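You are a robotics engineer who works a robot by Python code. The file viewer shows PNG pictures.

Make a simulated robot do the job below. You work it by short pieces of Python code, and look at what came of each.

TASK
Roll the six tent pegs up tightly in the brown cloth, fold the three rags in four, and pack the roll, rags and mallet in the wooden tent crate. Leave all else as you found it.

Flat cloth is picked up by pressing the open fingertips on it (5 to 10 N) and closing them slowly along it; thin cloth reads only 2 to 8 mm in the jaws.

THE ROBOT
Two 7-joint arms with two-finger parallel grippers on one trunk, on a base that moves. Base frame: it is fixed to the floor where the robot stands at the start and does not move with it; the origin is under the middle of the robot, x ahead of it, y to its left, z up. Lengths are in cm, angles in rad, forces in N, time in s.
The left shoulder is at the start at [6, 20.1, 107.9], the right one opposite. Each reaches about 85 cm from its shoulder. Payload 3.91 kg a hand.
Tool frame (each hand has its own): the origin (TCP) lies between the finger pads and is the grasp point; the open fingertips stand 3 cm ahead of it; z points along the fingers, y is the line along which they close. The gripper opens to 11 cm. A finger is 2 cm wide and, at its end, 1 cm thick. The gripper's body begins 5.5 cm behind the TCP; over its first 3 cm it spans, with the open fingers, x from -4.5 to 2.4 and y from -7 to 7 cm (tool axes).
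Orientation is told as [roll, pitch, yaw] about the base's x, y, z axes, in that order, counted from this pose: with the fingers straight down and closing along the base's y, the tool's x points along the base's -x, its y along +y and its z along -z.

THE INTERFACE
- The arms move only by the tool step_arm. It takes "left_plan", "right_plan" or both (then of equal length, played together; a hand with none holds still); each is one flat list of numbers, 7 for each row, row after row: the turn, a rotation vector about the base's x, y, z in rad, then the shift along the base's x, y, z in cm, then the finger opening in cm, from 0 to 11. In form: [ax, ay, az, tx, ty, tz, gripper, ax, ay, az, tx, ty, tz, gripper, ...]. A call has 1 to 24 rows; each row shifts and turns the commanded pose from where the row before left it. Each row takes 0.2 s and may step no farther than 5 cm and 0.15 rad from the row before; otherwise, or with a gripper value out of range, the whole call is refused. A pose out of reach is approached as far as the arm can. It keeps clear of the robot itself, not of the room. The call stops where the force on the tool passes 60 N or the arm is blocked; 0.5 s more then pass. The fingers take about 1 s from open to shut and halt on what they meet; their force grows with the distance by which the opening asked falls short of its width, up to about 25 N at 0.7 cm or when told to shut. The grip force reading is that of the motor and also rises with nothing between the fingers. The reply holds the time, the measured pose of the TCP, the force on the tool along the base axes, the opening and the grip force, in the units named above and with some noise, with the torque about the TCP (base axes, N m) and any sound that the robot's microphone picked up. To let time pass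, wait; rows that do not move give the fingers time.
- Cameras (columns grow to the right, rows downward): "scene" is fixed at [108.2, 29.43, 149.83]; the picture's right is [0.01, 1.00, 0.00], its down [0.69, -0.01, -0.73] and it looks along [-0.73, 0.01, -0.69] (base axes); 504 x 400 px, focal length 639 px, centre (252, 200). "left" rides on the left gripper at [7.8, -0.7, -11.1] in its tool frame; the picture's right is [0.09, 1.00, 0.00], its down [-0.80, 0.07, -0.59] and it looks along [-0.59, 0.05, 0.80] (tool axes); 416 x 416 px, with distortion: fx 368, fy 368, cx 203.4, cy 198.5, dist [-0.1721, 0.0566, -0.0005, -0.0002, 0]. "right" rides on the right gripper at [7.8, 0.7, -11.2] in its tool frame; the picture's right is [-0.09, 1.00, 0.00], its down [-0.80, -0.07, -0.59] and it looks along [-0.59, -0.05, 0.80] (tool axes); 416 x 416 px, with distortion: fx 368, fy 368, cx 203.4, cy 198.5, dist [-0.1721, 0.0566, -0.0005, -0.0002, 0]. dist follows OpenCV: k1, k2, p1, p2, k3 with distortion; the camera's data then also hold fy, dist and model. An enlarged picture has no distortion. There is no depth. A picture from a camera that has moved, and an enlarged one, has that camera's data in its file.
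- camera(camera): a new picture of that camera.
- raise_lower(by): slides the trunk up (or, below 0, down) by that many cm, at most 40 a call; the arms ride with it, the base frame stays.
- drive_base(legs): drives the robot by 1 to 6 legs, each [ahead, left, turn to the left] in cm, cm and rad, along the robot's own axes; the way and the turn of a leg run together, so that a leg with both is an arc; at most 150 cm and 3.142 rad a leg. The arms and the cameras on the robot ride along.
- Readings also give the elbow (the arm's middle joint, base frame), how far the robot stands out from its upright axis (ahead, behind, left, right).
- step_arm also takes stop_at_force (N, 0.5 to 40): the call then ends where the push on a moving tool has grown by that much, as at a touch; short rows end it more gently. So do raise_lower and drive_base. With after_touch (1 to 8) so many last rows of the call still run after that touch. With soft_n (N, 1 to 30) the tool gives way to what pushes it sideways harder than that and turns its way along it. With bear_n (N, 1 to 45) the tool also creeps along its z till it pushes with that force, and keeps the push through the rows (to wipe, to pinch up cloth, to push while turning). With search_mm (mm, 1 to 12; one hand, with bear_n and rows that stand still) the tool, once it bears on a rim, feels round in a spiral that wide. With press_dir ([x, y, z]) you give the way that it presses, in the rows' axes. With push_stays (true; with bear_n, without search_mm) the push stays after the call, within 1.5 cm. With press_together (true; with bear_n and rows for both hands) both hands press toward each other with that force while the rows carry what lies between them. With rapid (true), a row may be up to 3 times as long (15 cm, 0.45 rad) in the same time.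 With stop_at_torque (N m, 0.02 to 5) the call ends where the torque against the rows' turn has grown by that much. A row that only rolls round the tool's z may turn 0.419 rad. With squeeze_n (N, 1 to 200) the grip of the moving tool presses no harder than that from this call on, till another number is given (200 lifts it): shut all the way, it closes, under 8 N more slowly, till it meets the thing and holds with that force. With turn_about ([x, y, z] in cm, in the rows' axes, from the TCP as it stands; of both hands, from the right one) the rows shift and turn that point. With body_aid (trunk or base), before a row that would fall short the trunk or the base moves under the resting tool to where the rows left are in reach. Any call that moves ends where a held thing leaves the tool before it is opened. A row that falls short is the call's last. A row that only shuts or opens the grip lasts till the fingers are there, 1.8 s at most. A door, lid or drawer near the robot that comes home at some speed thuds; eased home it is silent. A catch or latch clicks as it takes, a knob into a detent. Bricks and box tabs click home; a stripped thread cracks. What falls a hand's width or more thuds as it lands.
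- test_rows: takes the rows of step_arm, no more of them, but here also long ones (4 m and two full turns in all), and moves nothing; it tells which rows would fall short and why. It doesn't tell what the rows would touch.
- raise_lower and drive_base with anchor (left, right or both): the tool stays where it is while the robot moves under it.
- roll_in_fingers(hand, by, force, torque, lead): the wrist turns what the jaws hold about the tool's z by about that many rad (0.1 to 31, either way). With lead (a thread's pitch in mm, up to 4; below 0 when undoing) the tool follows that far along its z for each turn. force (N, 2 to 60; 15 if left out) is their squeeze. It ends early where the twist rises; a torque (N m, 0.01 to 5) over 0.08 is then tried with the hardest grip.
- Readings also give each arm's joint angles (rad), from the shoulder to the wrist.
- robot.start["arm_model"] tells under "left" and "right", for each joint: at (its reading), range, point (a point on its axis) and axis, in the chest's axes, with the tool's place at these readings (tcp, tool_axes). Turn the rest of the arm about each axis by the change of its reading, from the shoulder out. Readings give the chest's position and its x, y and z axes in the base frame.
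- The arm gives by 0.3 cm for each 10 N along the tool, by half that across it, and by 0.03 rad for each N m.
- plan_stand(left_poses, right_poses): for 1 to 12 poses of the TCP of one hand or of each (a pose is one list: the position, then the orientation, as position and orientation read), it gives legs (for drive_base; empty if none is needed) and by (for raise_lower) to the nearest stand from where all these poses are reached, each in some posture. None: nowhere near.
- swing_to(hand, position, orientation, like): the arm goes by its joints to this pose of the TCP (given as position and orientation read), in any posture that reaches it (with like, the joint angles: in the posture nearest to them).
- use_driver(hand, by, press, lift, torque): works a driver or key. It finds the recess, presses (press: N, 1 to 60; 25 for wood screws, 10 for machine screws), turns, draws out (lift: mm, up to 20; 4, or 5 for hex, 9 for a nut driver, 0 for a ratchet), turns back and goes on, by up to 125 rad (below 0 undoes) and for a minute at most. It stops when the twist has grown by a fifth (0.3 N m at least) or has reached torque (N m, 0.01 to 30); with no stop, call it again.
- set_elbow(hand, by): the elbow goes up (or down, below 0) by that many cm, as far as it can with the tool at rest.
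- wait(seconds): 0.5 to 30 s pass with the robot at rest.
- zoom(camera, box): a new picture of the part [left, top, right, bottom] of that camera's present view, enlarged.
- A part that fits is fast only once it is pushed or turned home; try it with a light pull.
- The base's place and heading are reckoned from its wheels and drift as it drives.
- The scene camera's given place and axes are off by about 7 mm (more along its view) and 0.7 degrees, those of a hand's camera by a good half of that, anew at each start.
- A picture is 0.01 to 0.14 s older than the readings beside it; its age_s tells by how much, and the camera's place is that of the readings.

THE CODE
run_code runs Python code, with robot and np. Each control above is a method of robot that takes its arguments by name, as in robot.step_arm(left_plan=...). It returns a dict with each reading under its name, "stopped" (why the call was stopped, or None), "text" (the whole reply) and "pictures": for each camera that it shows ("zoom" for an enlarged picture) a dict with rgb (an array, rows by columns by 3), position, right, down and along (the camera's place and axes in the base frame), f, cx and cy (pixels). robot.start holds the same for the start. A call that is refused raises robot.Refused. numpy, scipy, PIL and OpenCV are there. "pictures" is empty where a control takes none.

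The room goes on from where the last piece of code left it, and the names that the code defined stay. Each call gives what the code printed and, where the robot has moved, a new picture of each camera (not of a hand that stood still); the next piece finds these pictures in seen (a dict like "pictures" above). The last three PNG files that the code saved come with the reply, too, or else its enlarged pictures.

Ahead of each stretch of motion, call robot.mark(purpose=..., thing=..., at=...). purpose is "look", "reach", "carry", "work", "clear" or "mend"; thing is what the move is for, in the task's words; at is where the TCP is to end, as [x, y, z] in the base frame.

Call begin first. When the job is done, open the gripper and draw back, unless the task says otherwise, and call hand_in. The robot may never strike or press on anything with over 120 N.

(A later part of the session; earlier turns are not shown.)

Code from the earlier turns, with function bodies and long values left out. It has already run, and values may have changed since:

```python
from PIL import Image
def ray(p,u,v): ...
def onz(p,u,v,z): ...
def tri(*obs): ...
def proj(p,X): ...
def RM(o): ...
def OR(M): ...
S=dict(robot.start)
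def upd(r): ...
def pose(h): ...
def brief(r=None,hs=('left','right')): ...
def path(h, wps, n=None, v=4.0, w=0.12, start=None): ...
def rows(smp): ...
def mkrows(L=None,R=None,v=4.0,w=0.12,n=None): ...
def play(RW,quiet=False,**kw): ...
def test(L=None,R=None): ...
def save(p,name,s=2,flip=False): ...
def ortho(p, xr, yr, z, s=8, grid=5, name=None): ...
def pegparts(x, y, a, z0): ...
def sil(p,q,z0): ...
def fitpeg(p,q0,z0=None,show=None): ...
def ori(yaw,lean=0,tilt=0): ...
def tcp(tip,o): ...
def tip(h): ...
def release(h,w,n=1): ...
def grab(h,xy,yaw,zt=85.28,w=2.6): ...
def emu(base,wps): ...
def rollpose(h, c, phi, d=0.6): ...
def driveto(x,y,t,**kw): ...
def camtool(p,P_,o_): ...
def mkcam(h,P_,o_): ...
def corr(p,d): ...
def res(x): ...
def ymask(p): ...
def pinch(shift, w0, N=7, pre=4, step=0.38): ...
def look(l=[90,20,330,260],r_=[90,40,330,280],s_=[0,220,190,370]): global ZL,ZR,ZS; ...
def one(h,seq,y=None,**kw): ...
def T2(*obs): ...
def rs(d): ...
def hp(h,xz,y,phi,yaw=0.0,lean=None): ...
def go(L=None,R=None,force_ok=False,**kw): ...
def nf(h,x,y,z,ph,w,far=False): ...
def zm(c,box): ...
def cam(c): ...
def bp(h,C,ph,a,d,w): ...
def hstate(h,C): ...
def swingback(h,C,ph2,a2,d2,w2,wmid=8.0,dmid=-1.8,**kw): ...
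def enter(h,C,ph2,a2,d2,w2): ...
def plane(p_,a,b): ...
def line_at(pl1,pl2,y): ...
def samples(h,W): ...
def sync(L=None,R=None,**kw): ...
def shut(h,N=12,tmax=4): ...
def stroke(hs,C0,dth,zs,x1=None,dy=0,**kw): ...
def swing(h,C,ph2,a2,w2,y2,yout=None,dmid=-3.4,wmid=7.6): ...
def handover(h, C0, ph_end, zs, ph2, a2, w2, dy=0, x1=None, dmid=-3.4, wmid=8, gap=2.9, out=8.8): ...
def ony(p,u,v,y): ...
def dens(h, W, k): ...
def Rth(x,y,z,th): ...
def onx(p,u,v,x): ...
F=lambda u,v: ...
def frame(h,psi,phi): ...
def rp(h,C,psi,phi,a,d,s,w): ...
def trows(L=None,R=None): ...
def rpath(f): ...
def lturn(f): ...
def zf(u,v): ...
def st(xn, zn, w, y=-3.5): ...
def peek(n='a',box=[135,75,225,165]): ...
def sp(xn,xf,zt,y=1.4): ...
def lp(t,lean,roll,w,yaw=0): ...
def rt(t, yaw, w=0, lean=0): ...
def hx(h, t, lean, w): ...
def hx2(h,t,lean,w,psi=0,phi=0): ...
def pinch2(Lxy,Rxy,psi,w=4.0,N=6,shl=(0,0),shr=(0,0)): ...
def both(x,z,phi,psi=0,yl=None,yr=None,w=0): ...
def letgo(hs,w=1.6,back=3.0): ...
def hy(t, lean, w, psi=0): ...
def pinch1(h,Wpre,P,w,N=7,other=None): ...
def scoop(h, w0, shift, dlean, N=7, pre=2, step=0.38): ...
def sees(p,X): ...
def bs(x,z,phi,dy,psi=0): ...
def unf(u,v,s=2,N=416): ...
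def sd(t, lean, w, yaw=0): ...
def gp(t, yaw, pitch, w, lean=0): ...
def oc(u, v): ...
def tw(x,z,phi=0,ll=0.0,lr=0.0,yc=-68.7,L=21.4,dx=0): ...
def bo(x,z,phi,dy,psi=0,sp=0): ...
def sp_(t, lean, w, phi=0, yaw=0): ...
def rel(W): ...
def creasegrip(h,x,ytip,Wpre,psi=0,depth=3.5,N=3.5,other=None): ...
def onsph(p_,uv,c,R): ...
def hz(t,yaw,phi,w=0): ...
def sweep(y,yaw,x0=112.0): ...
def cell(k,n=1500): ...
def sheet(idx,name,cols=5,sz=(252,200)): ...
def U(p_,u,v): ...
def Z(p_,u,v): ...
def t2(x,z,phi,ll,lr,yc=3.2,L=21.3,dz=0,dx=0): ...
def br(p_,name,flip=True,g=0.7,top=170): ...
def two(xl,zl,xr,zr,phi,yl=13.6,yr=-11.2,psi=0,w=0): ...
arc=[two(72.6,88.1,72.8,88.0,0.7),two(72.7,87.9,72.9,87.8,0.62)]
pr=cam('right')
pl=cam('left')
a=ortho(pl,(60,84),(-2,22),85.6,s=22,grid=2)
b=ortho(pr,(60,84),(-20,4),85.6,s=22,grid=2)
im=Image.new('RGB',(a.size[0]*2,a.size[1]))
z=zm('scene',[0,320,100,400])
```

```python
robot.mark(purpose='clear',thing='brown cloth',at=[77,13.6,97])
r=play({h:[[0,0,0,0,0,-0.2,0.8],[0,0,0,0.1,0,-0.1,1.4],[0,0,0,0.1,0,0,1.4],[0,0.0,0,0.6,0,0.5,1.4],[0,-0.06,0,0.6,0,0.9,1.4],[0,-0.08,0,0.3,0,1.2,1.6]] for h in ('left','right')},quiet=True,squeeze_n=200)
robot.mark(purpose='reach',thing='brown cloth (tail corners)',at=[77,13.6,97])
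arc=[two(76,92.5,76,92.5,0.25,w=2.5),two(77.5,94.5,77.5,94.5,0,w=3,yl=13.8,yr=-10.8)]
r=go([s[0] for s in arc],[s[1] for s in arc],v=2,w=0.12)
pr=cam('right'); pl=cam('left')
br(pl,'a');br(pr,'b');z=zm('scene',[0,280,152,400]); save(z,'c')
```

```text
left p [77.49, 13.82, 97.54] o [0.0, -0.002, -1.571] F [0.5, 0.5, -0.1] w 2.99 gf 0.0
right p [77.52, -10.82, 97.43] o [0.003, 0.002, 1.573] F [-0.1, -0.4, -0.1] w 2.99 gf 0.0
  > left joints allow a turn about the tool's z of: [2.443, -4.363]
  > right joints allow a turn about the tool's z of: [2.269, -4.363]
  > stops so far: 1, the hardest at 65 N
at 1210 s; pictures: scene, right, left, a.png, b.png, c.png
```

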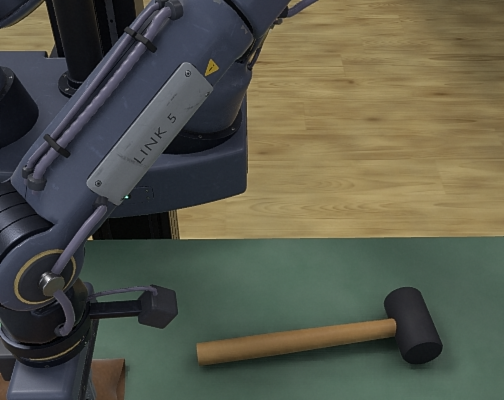

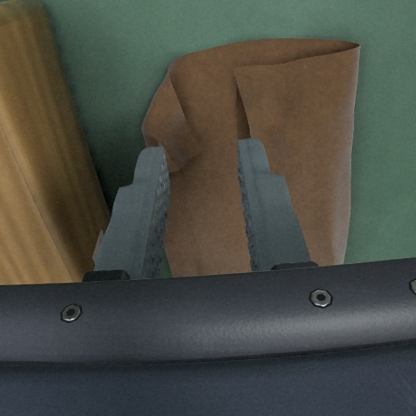

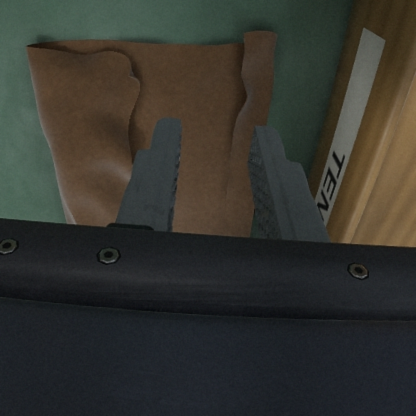

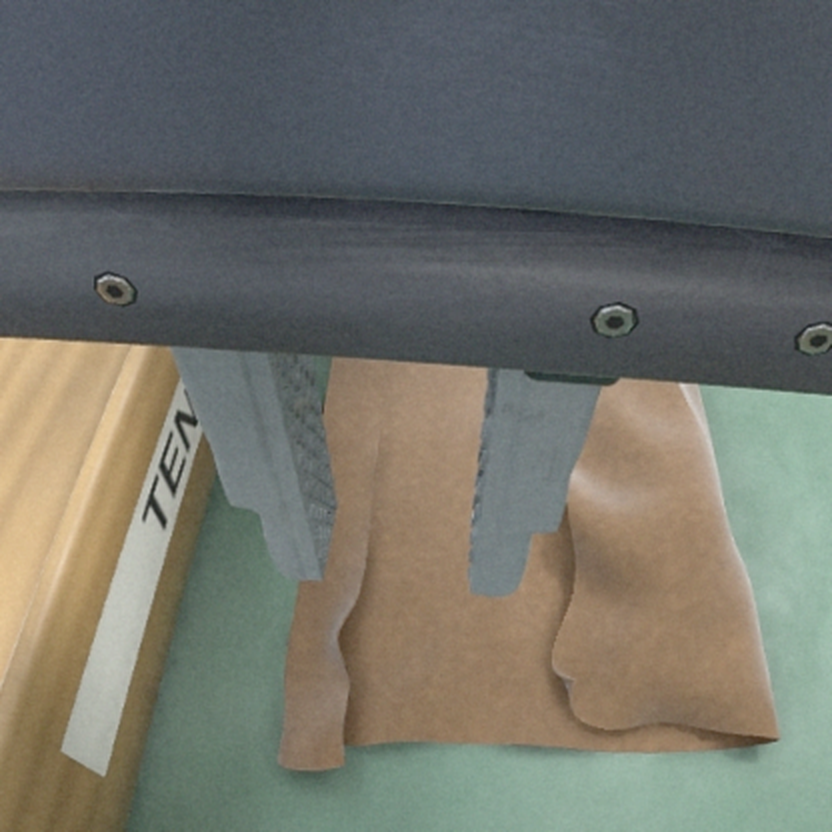

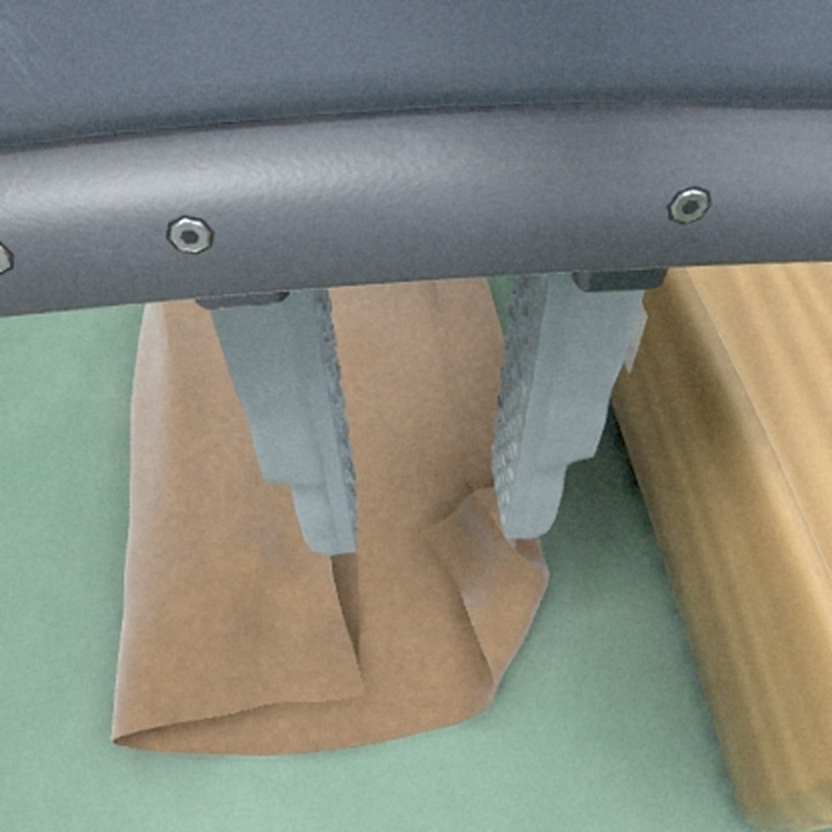

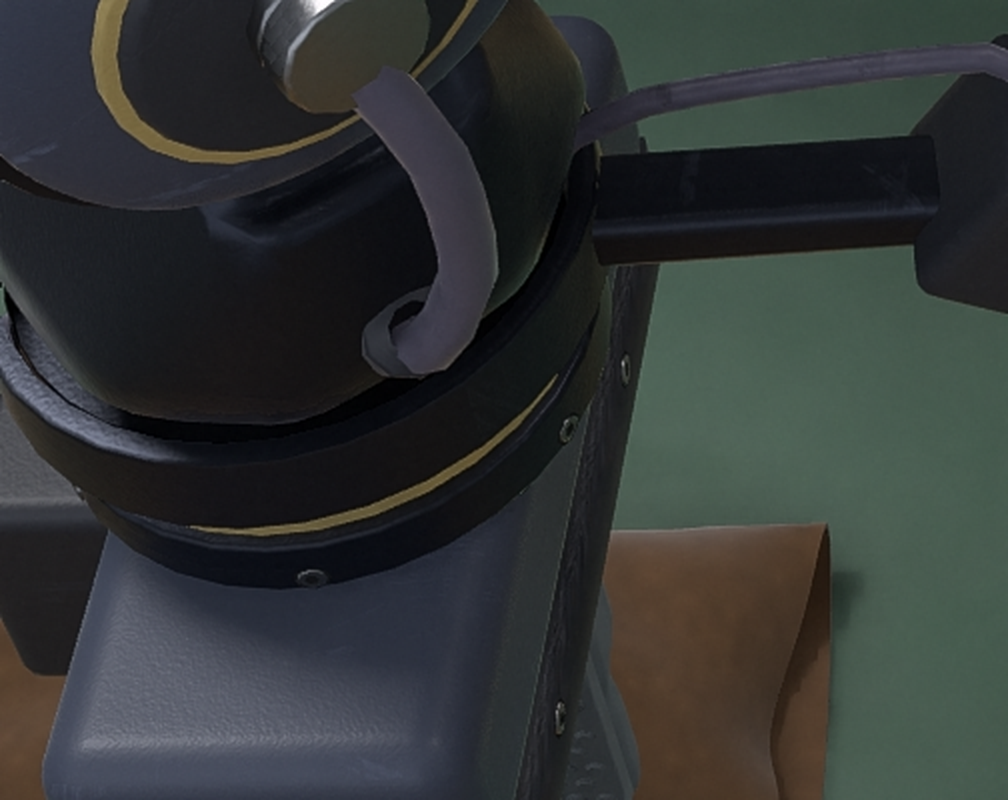

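```python
PL4,PR4=pl,pr
a=ortho(pl,(62,87),(-4,20),85.8,s=26,grid=2); b=ortho(pr,(62,87),(-18,6),85.8,s=26,grid=2)
im=Image.new('RGB',(a.size[0]*2,a.size[1])); im.paste(a,(0,0)); im.paste(b,(a.size[0],0)); 
im=Image.fromarray((255*np.clip(np.array(im)/150,0,1)**0.8).astype('u1'));im.save('o.png')
z1=zm('right',[120,40,260,200]);br(z1,'b',top=130);z2=zm('left',[180,15,320,175]);br(z2,'a',top=130)
```

```text
at 1210 s; pictures: o.png, b.png, a.png
```

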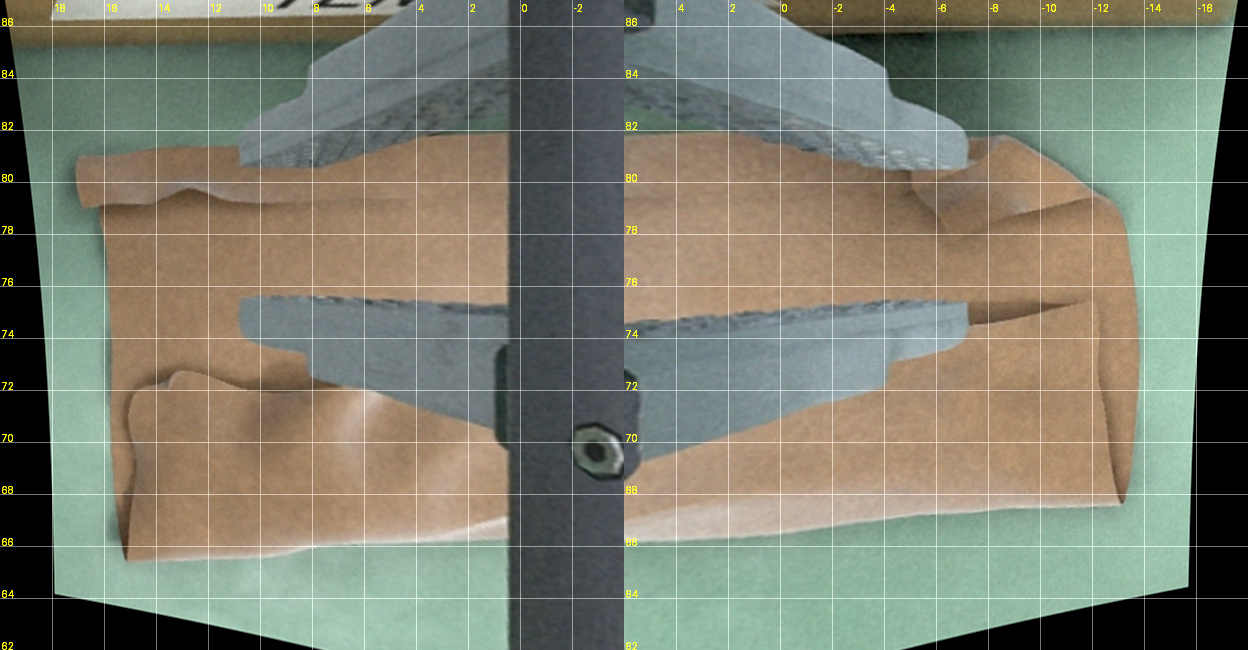

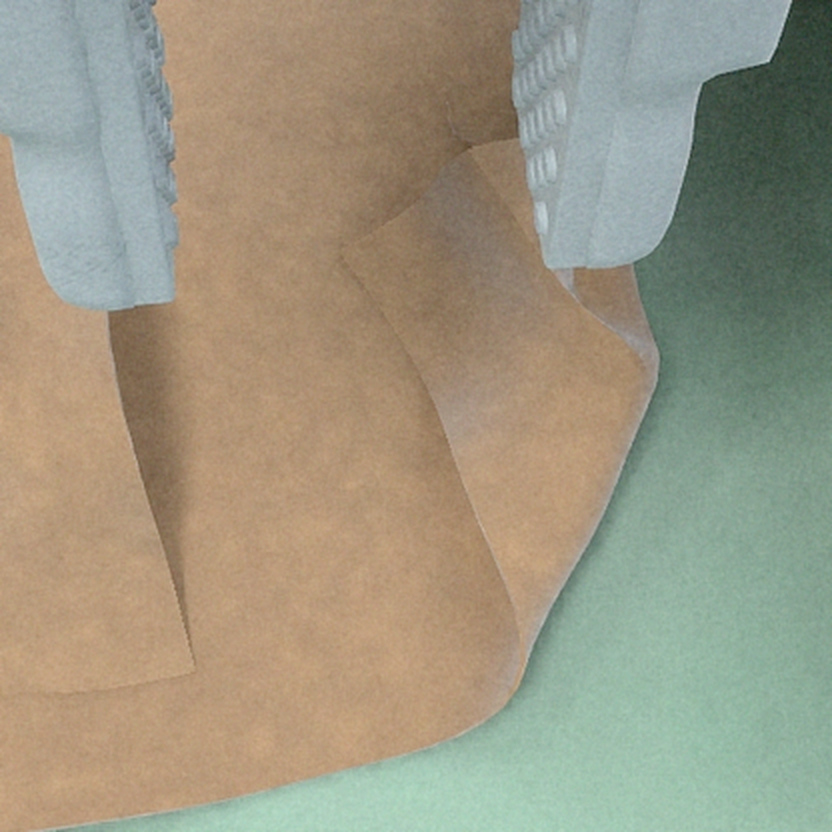

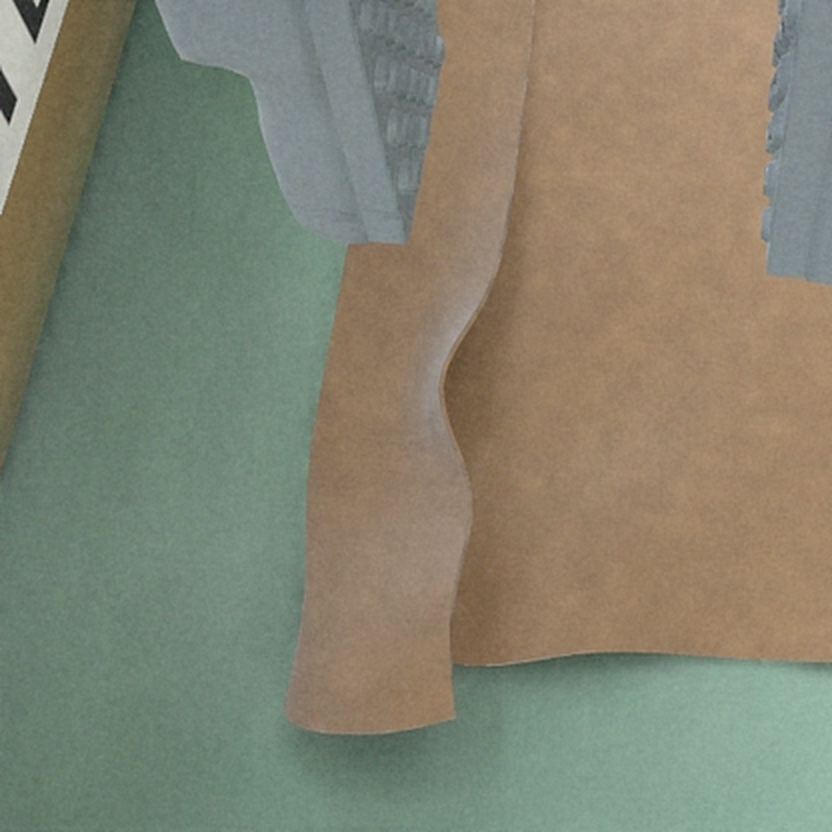

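```python
w=2.7
Lp=(79.55,13.3);Rp=(78.95,-8.7)
robot.mark(purpose='reach',thing='brown cloth (tail corners)',at=[*Rp,88.3])
go([hx2('left',(*Lp,89),0,w,0,0),hx2('left',(*Lp,86.2),0,w,0,0)],[hx2('right',(*Rp,89),0,w,0.1,-0.08),hx2('right',(*Rp,86.2),0,w,0.1,-0.08)],v=2.2,quiet=True,squeeze_n=200)
go([hx2('left',(*Lp,85.3),0,w,0,0)],[hx2('right',(*Rp,85.3),0,w,0.1,-0.08)],v=0.4,stop_at_force=3)
robot.mark(purpose='work',thing='brown cloth (tail round the pegs)',at=[Rp[0]+1.3,Rp[1],88.3])
r=pinch({'left':(1.3,0),'right':(1.3,0.13)},w,N=4,pre=2)
if min(S['left_grasp_force'],S['right_grasp_force'])<12: r=play({'left':[[0]*7],'right':[[0]*7]},squeeze_n=20)
z=zm('left',[130,40,290,200]);br(z,'a',top=130);z=zm('right',[120,40,280,200]);br(z,'b',top=130)
```

```text
left p [79.59, 13.34, 88.27] o [-0.002, -0.004, -1.573] F [0.7, 0.7, 0.3] w 2.67 gf 0.1
right p [78.78, -8.73, 88.34] o [-0.079, 0.002, 1.67] F [0.1, 0.0, 0.4] w 2.7 gf 0.0
  > left joints allow a turn about the tool's z of: [2.443, -3.84]
  > right joints allow a turn about the tool's z of: [2.269, -4.363]
  > stops so far: 1, the hardest at 65 N
left p [80.87, 13.33, 88.19] o [-0.003, -0.005, -1.567] F [-0.7, 0.6, 3.8] w 0.17 gf 18.9
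right p [80.14, -8.57, 88.16] o [-0.075, 0.0, 1.675] F [-1.4, 0.3, 4.8] w 0.0 gf 8.6
  > left joints allow a turn about the tool's z of: [2.443, -3.84]
  > right joints allow a turn about the tool's z of: [2.269, -4.363]
  > stops so far: 1, the hardest at 65 N
left p [80.86, 13.33, 88.18] o [-0.003, -0.005, -1.567] F [-0.8, 0.6, 5.1] w 0.17 gf 18.5
right p [80.13, -8.57, 88.16] o [-0.077, 0.0, 1.675] F [-1.0, 0.0, 4.8] w 0.0 gf 8.5
  > left joints allow a turn about the tool's z of: [2.443, -3.84]
  > right joints allow a turn about the tool's z of: [2.269, -4.363]
  > stops so far: 1, the hardest at 65 N
at 1216 s; pictures: scene, right, left, a.png, b.png
```

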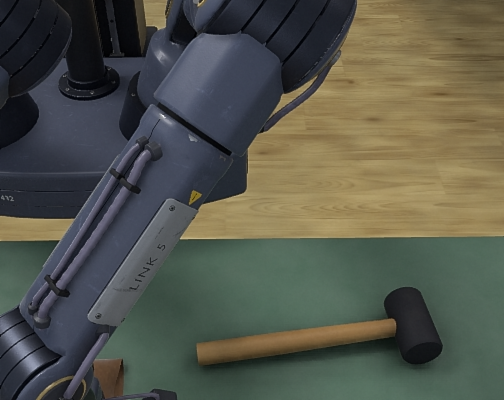

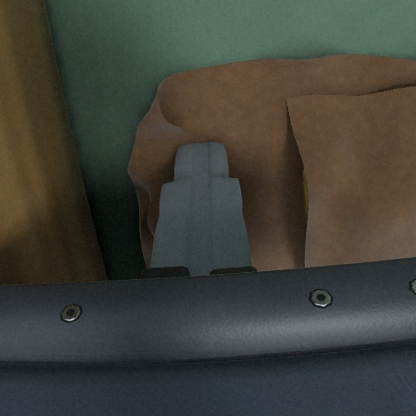

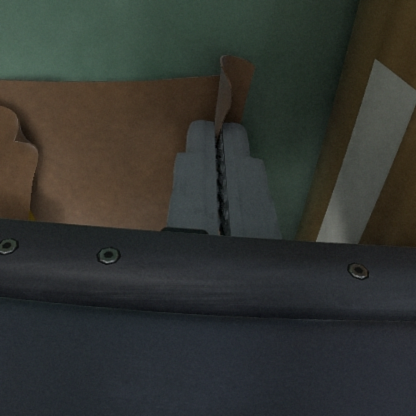

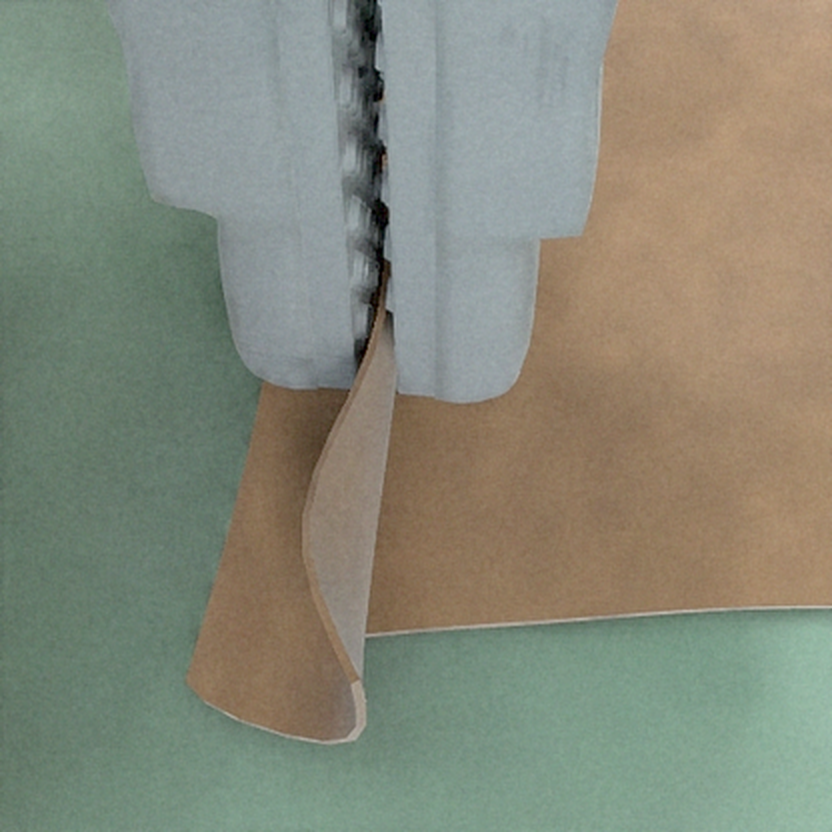

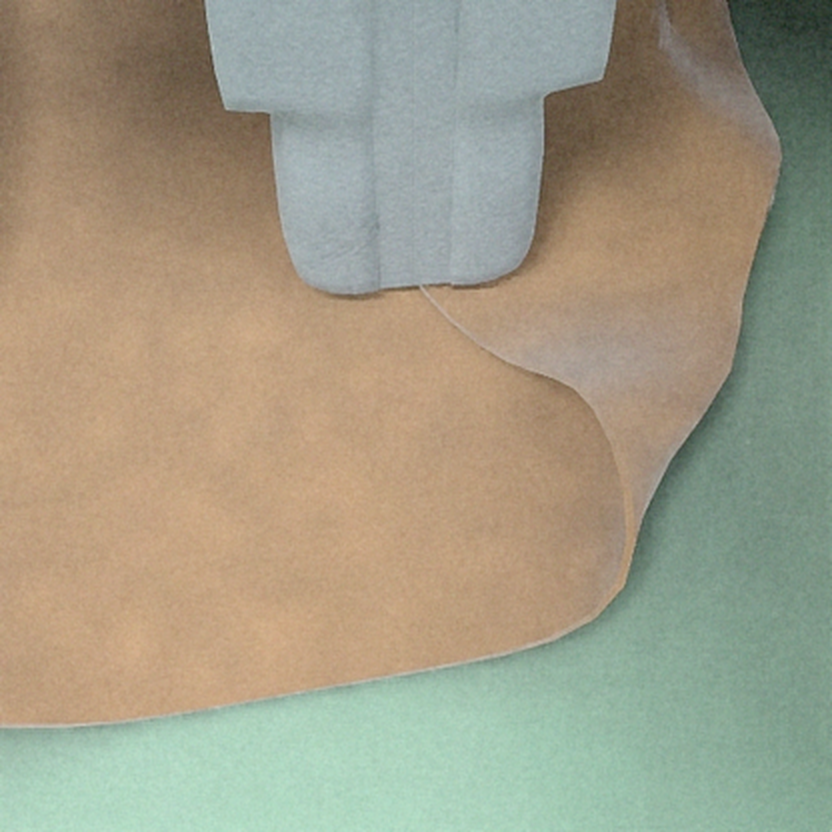

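```python
robot.mark(purpose='mend',thing='brown cloth (right tail corner)',at=[80.5,-10,88.5])
r=play({'left':[[0,0,0,0,0,0.15,0],[0,0,0,0,0,0.1,0],[0]*7,[0]*7],'right':[[0,0,0,0,0,0.8,0],[0,0,0,0,-0.3,1.2,1.2],[0,0,0,0,-0.5,1.0,2.6],[0,0,0,0,-0.3,0.3,3.2]]},squeeze_n=200)
pr=cam('right'); z=zm('right',[100,40,280,220]);br(z,'b',top=130); ortho(pr,(72,87),(-16,-1),85.7,s=50,grid=1,name='o');PR5=pr;Z5=z
```

```text
left p [80.89, 13.29, 88.34] o [-0.003, -0.005, -1.567] F [0.3, 0.6, 0.1] w 0.17 gf 17.9
right p [80.12, -9.69, 91.3] o [-0.08, 0.002, 1.676] F [0.0, 0.2, -0.3] w 3.16 gf 0.0
  > left joints allow a turn about the tool's z of: [2.443, -3.665]
  > right joints allow a turn about the tool's z of: [2.269, -4.189]
  > stops so far: 1, the hardest at 65 N
at 1217 s; pictures: scene, right, b.png, o.png
```

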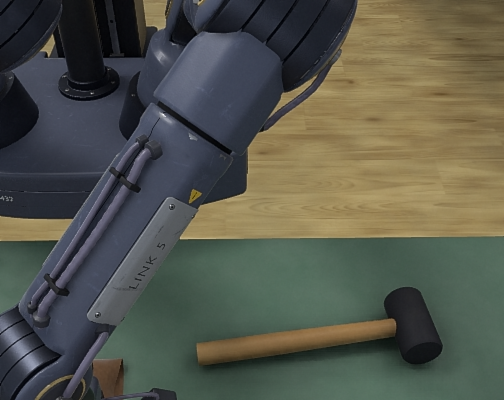

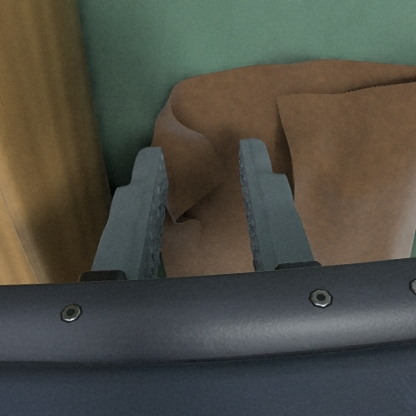

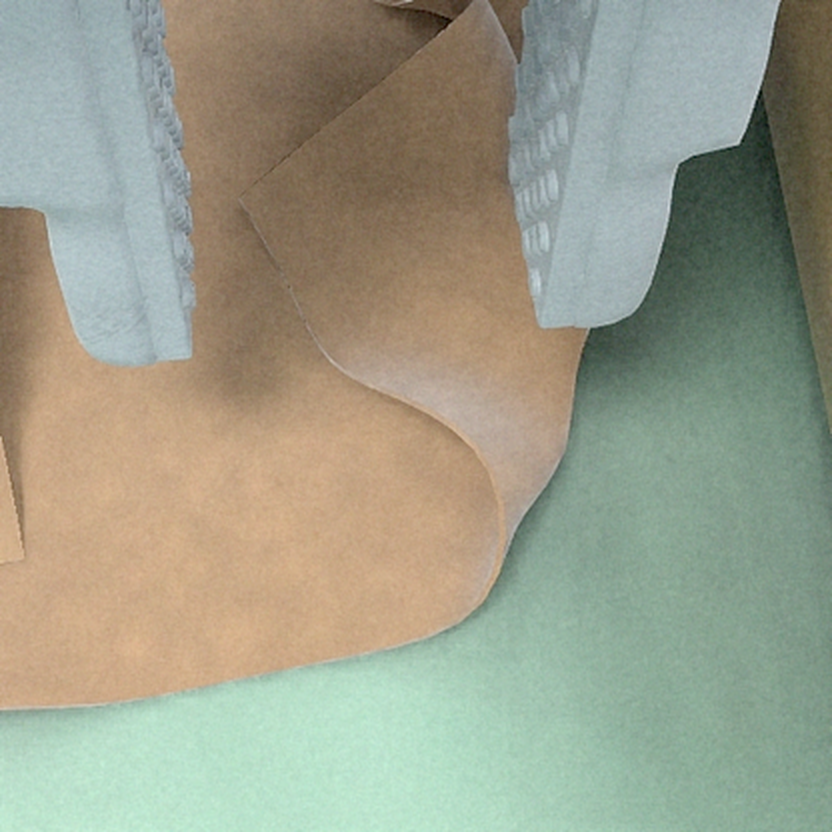

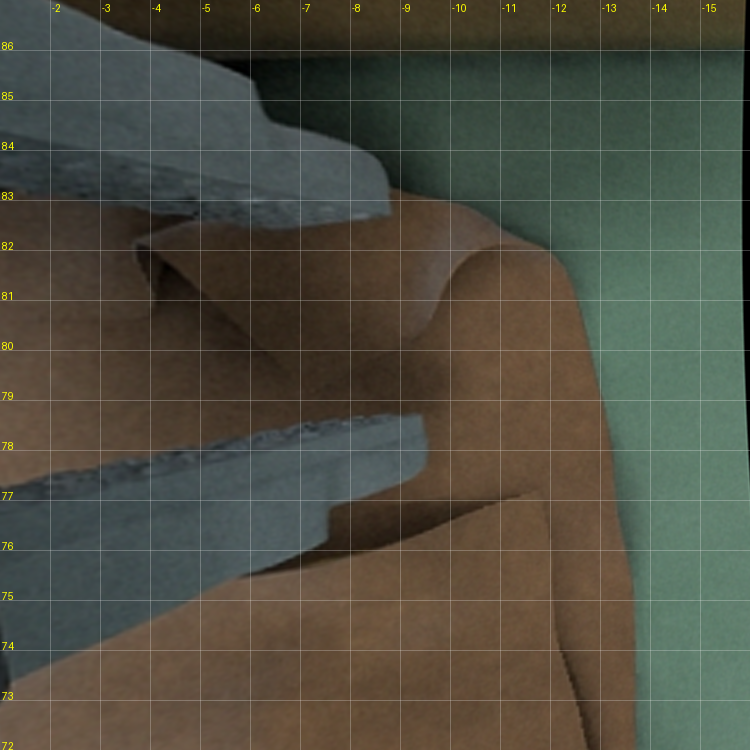

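```python
z=zm('right',[130,170,230,270]);br(z,'b',top=110)
pl=cam('left');br(pl,'a')
ortho(pr,(62,87),(-16,6),86.3,s=32,grid=1,name='o')
```

```text
at 1217 s; pictures: b.png, a.png, o.png
```

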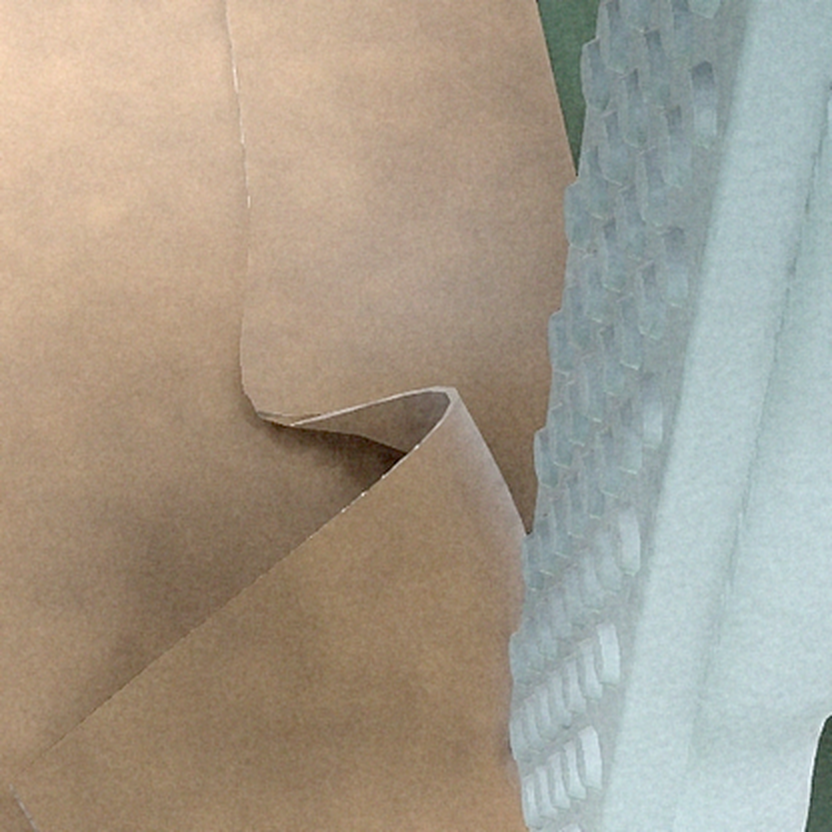

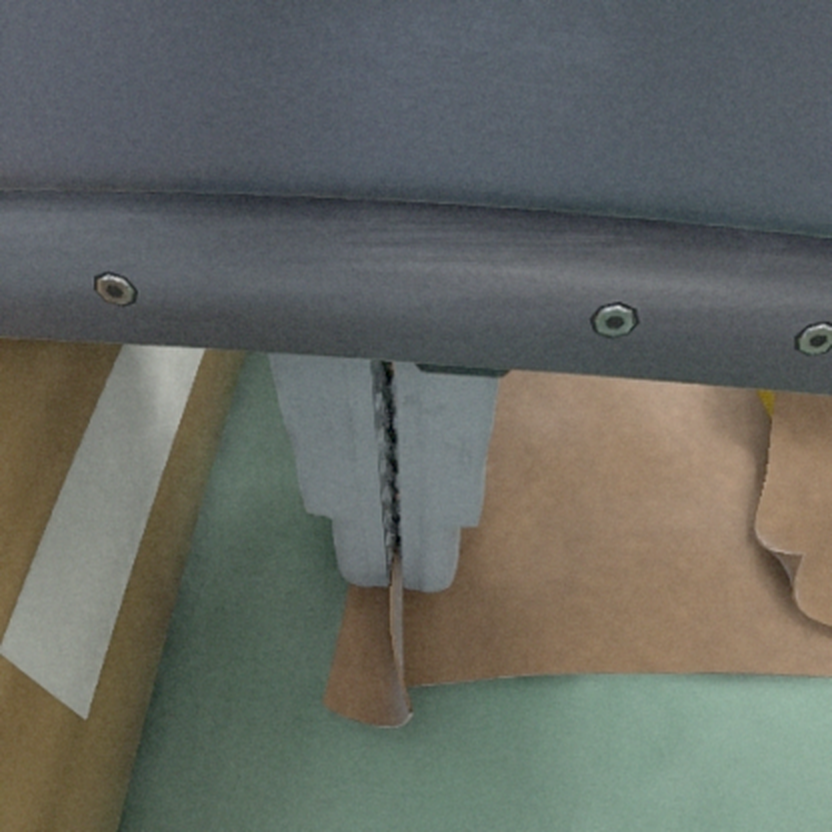

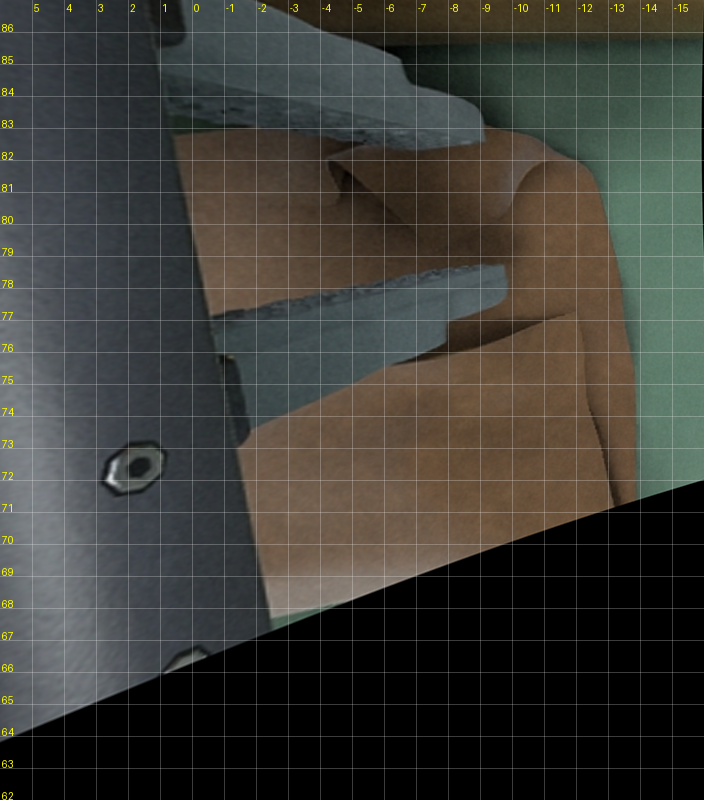

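```python
r=go(R=[hx2('right',(81.0,-5.6,88.6),0,3.9,0.1,-0.08),hx2('right',(81.0,-5.4,85.95),0,3.9,0.1,-0.08)],v=1.4,quiet=True)
ws=[3.3,2.7,2.1,1.5,0.9,0.4,0,0]
r=play({'right':[[0,0,0,0.2 if i<6 else 0,0.02 if i<6 else 0,-0.015,w] for i,w in enumerate(ws)]},squeeze_n=200)
if S['right_grasp_force']<15: r=play({'right':[[0]*7]},squeeze_n=20)
z=zm('right',[100,40,280,220]);br(z,'b',top=130)
```

```text
right p [81.99, -5.24, 88.92] o [-0.077, 0.0, 1.667] F [-0.4, -0.3, 0.0] w 0.2 gf 24.7
  > right joints allow a turn about the tool's z of: [2.094, -4.363]
  > stops so far: 1, the hardest at 65 N
at 1221 s; pictures: scene, right, b.png
```

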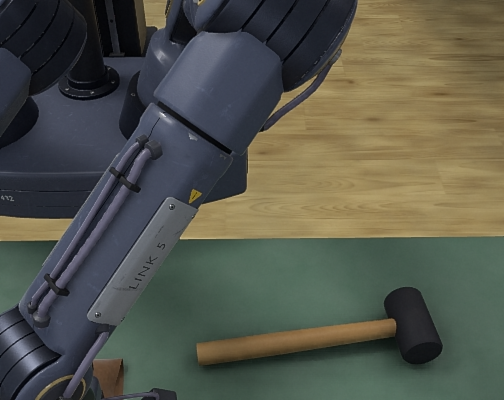

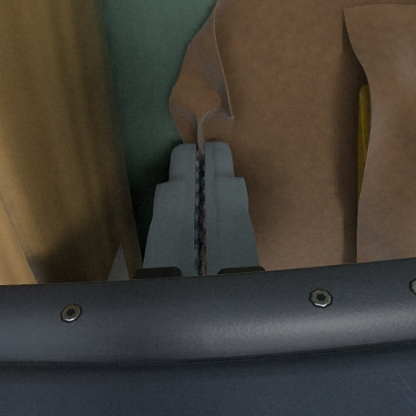

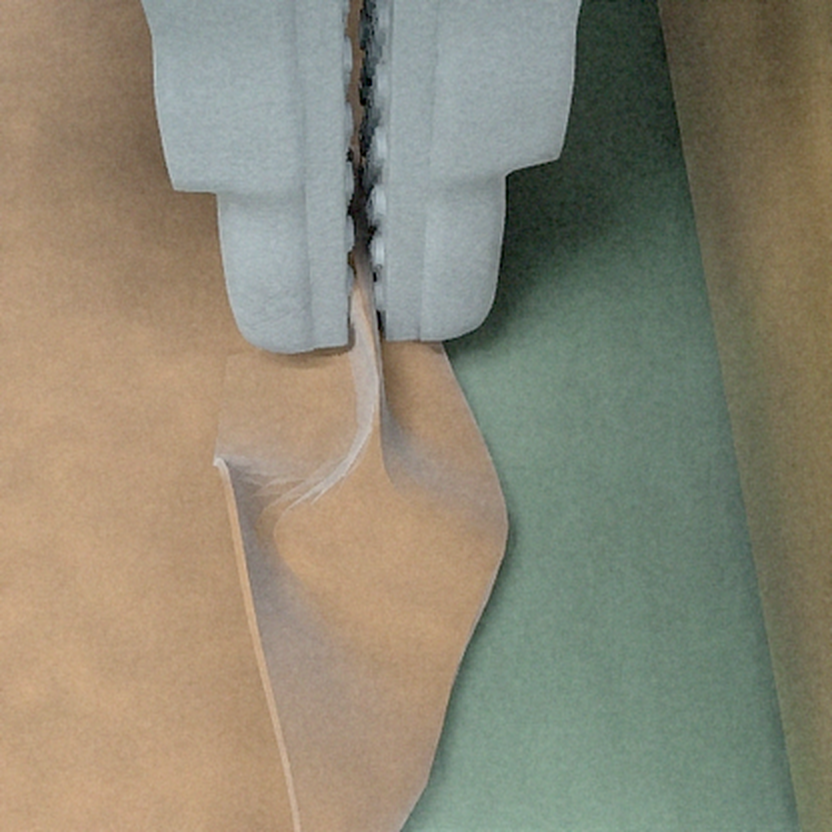

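```python
pr=cam('right')
print('F far side',np.round(onz(pr,358,100,86.4),1),np.round(onz(pr,357,190,86.4),1),' left',np.round(onz(pl,*unf(760,392),86.4),1))
robot.mark(purpose='work',thing='brown cloth (tail round the pegs)',at=[65,13,89])
arc=[two(81,87.0,82.6,87.6,-0.05,yl=13.3,yr=-5.9,psi=0.06),two(80.4,89.5,82.3,90.0,-0.08,yl=13.2,yr=-6.8,psi=0.1),two(78,92.3,80.3,92.6,-0.12,yl=13.1,yr=-7.4,psi=0.12)]
t=test([s[0] for s in arc],[s[1] for s in arc])
if 'every row is in reach' in t['text']:
    r=go([s[0] for s in arc],[s[1] for s in arc],v=0.9,w=0.07,squeeze_n=200)
    pr=cam('right'); pl=cam('left'); br(pl,'a');br(pr,'b')
```

```text
F far side [76.3 -8.5 86.4] [75.3 -4.4 86.4]  left [72.4  8.9 86.4]
every row is in reach
left p [77.61, 13.04, 95.26] o [0.12, 0.007, -1.449] F [0.9, -0.3, 0.2] w 0.17 gf 18.3
right p [79.94, -7.45, 95.55] o [-0.124, -0.004, 1.693] F [-0.5, 1.2, 0.1] w 0.2 gf 25.2
  > left joints allow a turn about the tool's z of: [2.793, -3.84]
  > right joints allow a turn about the tool's z of: [2.269, -4.363]
  > stops so far: 1, the hardest at 65 N
at 1224 s; pictures: scene, right, left, a.png, b.png
```

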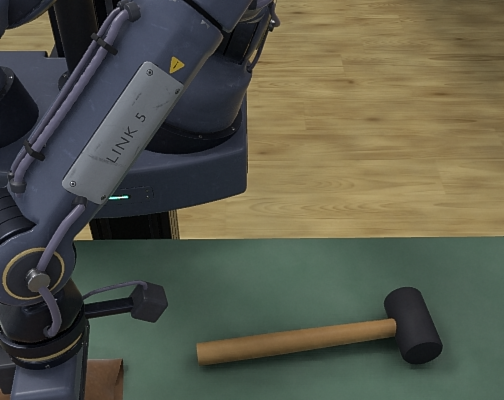

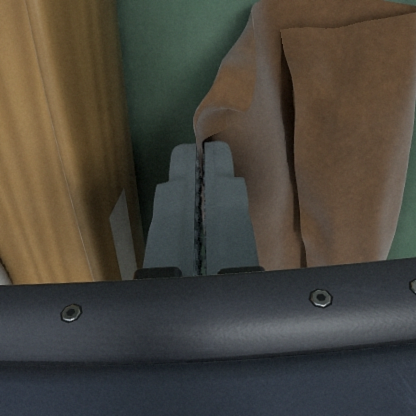

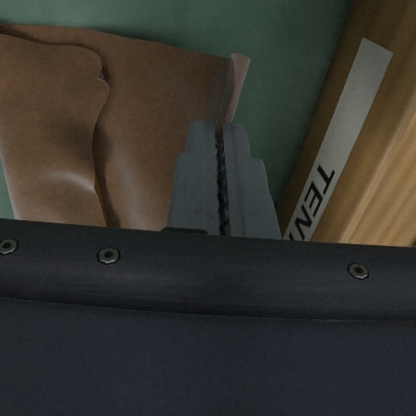

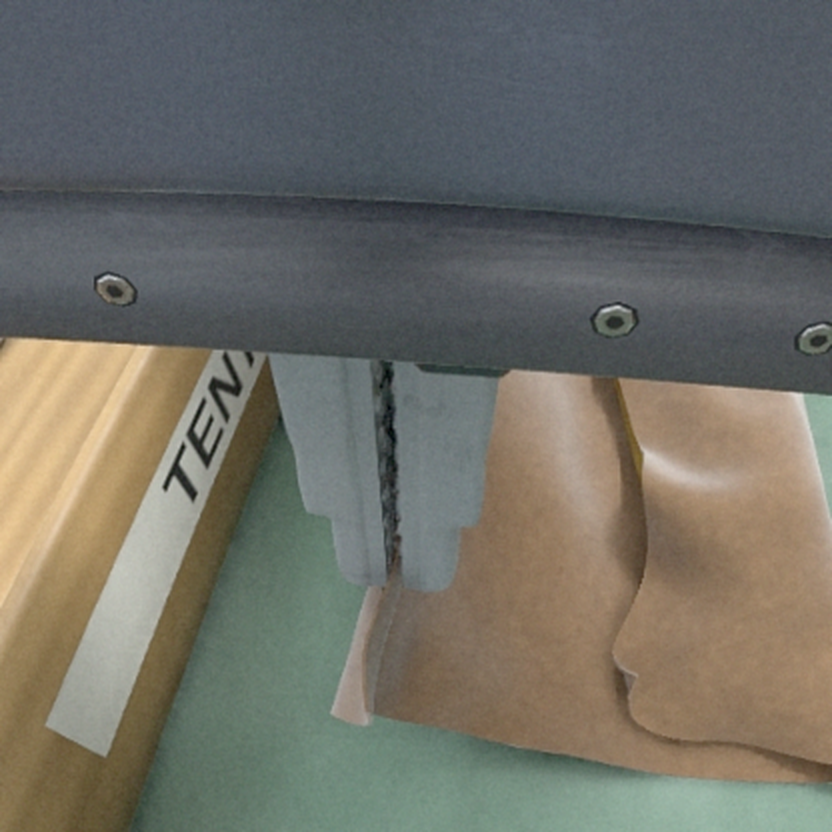

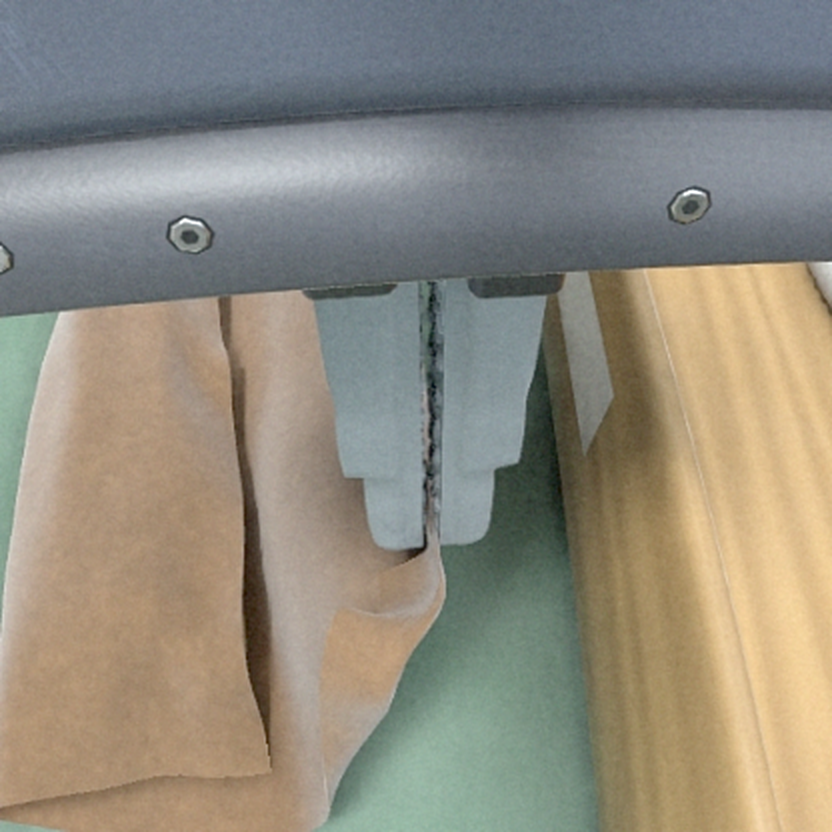

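```python
PSI=0.22;O_=np.array([74.1,1.0]);a_=np.array([-np.sin(PSI),np.cos(PSI)]);n_=np.array([np.cos(PSI),np.sin(PSI)])
def loc(ul,hl,ur,hr,phi,sl=11.3,sr=-9.3,w=0,psi=None):
    psi=PSI if psi is None else psi
    pl_=O_+ul*n_+sl*a_;pr_=O_+ur*n_+sr*a_
    return hx2('left',(*pl_,85.3+hl),0,w,psi,phi),hx2('right',(*pr_,85.3+hr),0,w,psi,phi)
arc=[loc(3.5,9.4,2.3,8.3,-0.15,11.1,-9.45,psi=0.18),loc(0,10.4,-0.2,8.9,-0.2,11.2,-9.3)]
t=test([s[0] for s in arc],[s[1] for s in arc])
if 'every row is in reach' in t['text']:
    r=go([s[0] for s in arc],[s[1] for s in arc],v=0.8,w=0.07)
    pr=cam('right'); pl=cam('left'); br(pl,'a');br(pr,'b')
```

```text
every row is in reach
left p [71.09, 11.89, 98.65] o [0.201, -0.002, -1.353] F [1.6, -0.4, -0.1] w 0.17 gf 19.0
right p [75.26, -8.28, 97.11] o [-0.197, 0.0, 1.789] F [-0.4, 1.2, -0.1] w 0.2 gf 24.9
  > left joints allow a turn about the tool's z of: [3.142, -2.618]
  > right joints allow a turn about the tool's z of: [2.443, -4.189]
  > stops so far: 1, the hardest at 65 N
at 1226 s; pictures: scene, right, left, a.png, b.png
```

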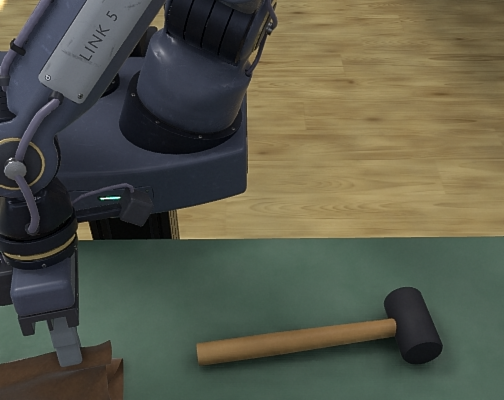

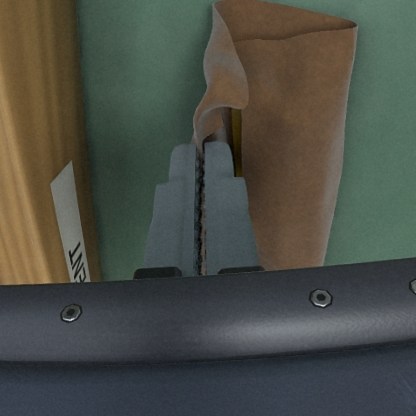

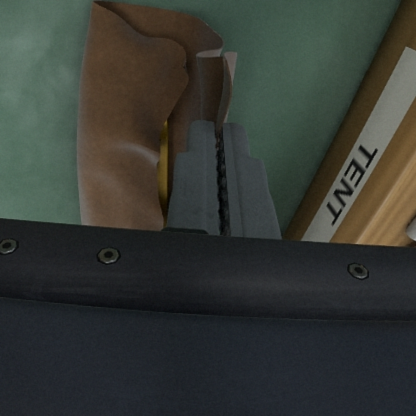

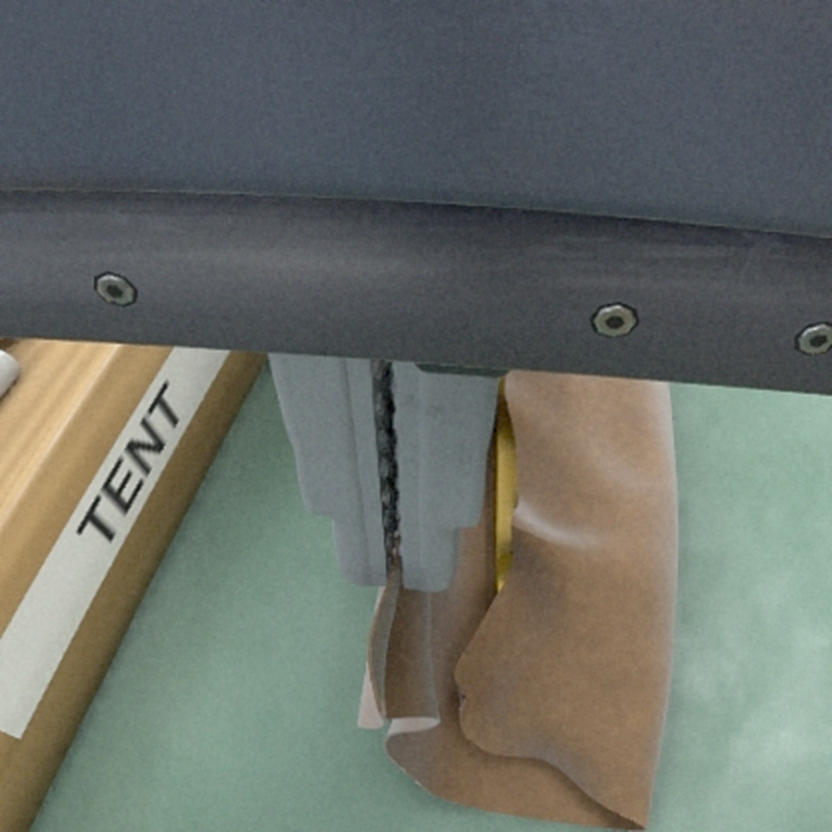

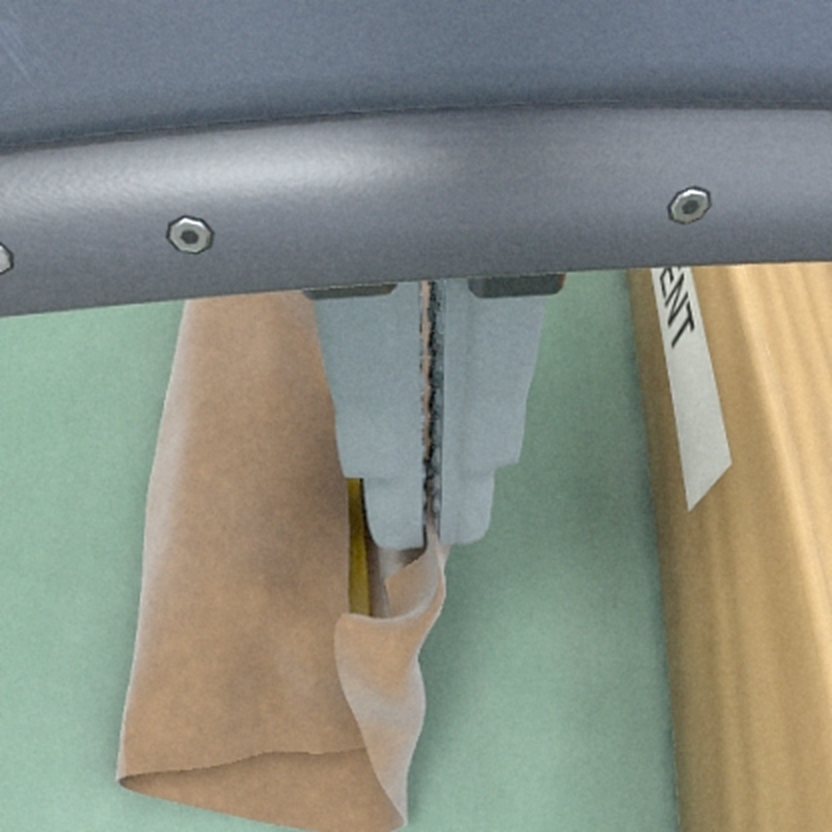

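```python
z1=zm('left',[110,20,260,230]);br(z1,'a',top=130);z2=zm('right',[180,0,300,190]);br(z2,'b',top=130)
def ul(P): d=np.array(P[:2])-O_; return np.round([d@n_,d@a_,P[2]-85.3],1)
for nm,p_,uv in[('F far edge L',pl,(497,480)),('F head L',pl,(499,585)),('near L',pl,(677,550)),('near L end',pl,(647,825)),('F far edge R',pr,(366,550)),('near R',pr,(148,500)),('near R end',pr,(118,778)),('far R end',pr,(405,825))]:
    print(nm,[ul(onz(p_,*unf(*uv),z)) for z in (85.5,86.5,87.5)])
```

```text
F far edge L [array([-0.8,  2.9,  0.2]), array([-0.9,  3.5,  1.2]), array([-1. ,  4.2,  2.2])]
F head L [array([-1. ,  7.4,  0.2]), array([-1.1,  7.8,  1.2]), array([-1.2,  8.3,  2.2])]
near L [array([-7.3,  6.1,  0.2]), array([-7.2,  6.7,  1.2]), array([-7. ,  7.2,  2.2])]
near L end [array([-5.6, 15.3,  0.2]), array([-5.6, 15.5,  1.2]), array([-5.5, 15.6,  2.2])]
F far edge R [array([-0.3, -5.7,  0.2]), array([-0.4, -6.3,  1.2]), array([-0.6, -6.8,  2.2])]
near R [array([-7.7, -4. ,  0.2]), array([-7.5, -4.6,  1.2]), array([-7.3, -5.2,  2.2])]
near R end [array([ -7.6, -13.1,   0.2]), array([ -7.5, -13.3,   1.2]), array([ -7.3, -13.5,   2.2])]
far R end [array([  0.3, -14.6,   0.2]), array([  0.2, -14.7,   1.2]), array([ -0. , -14.8,   2.2])]
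at 1226 s; pictures: a.png, b.png
```

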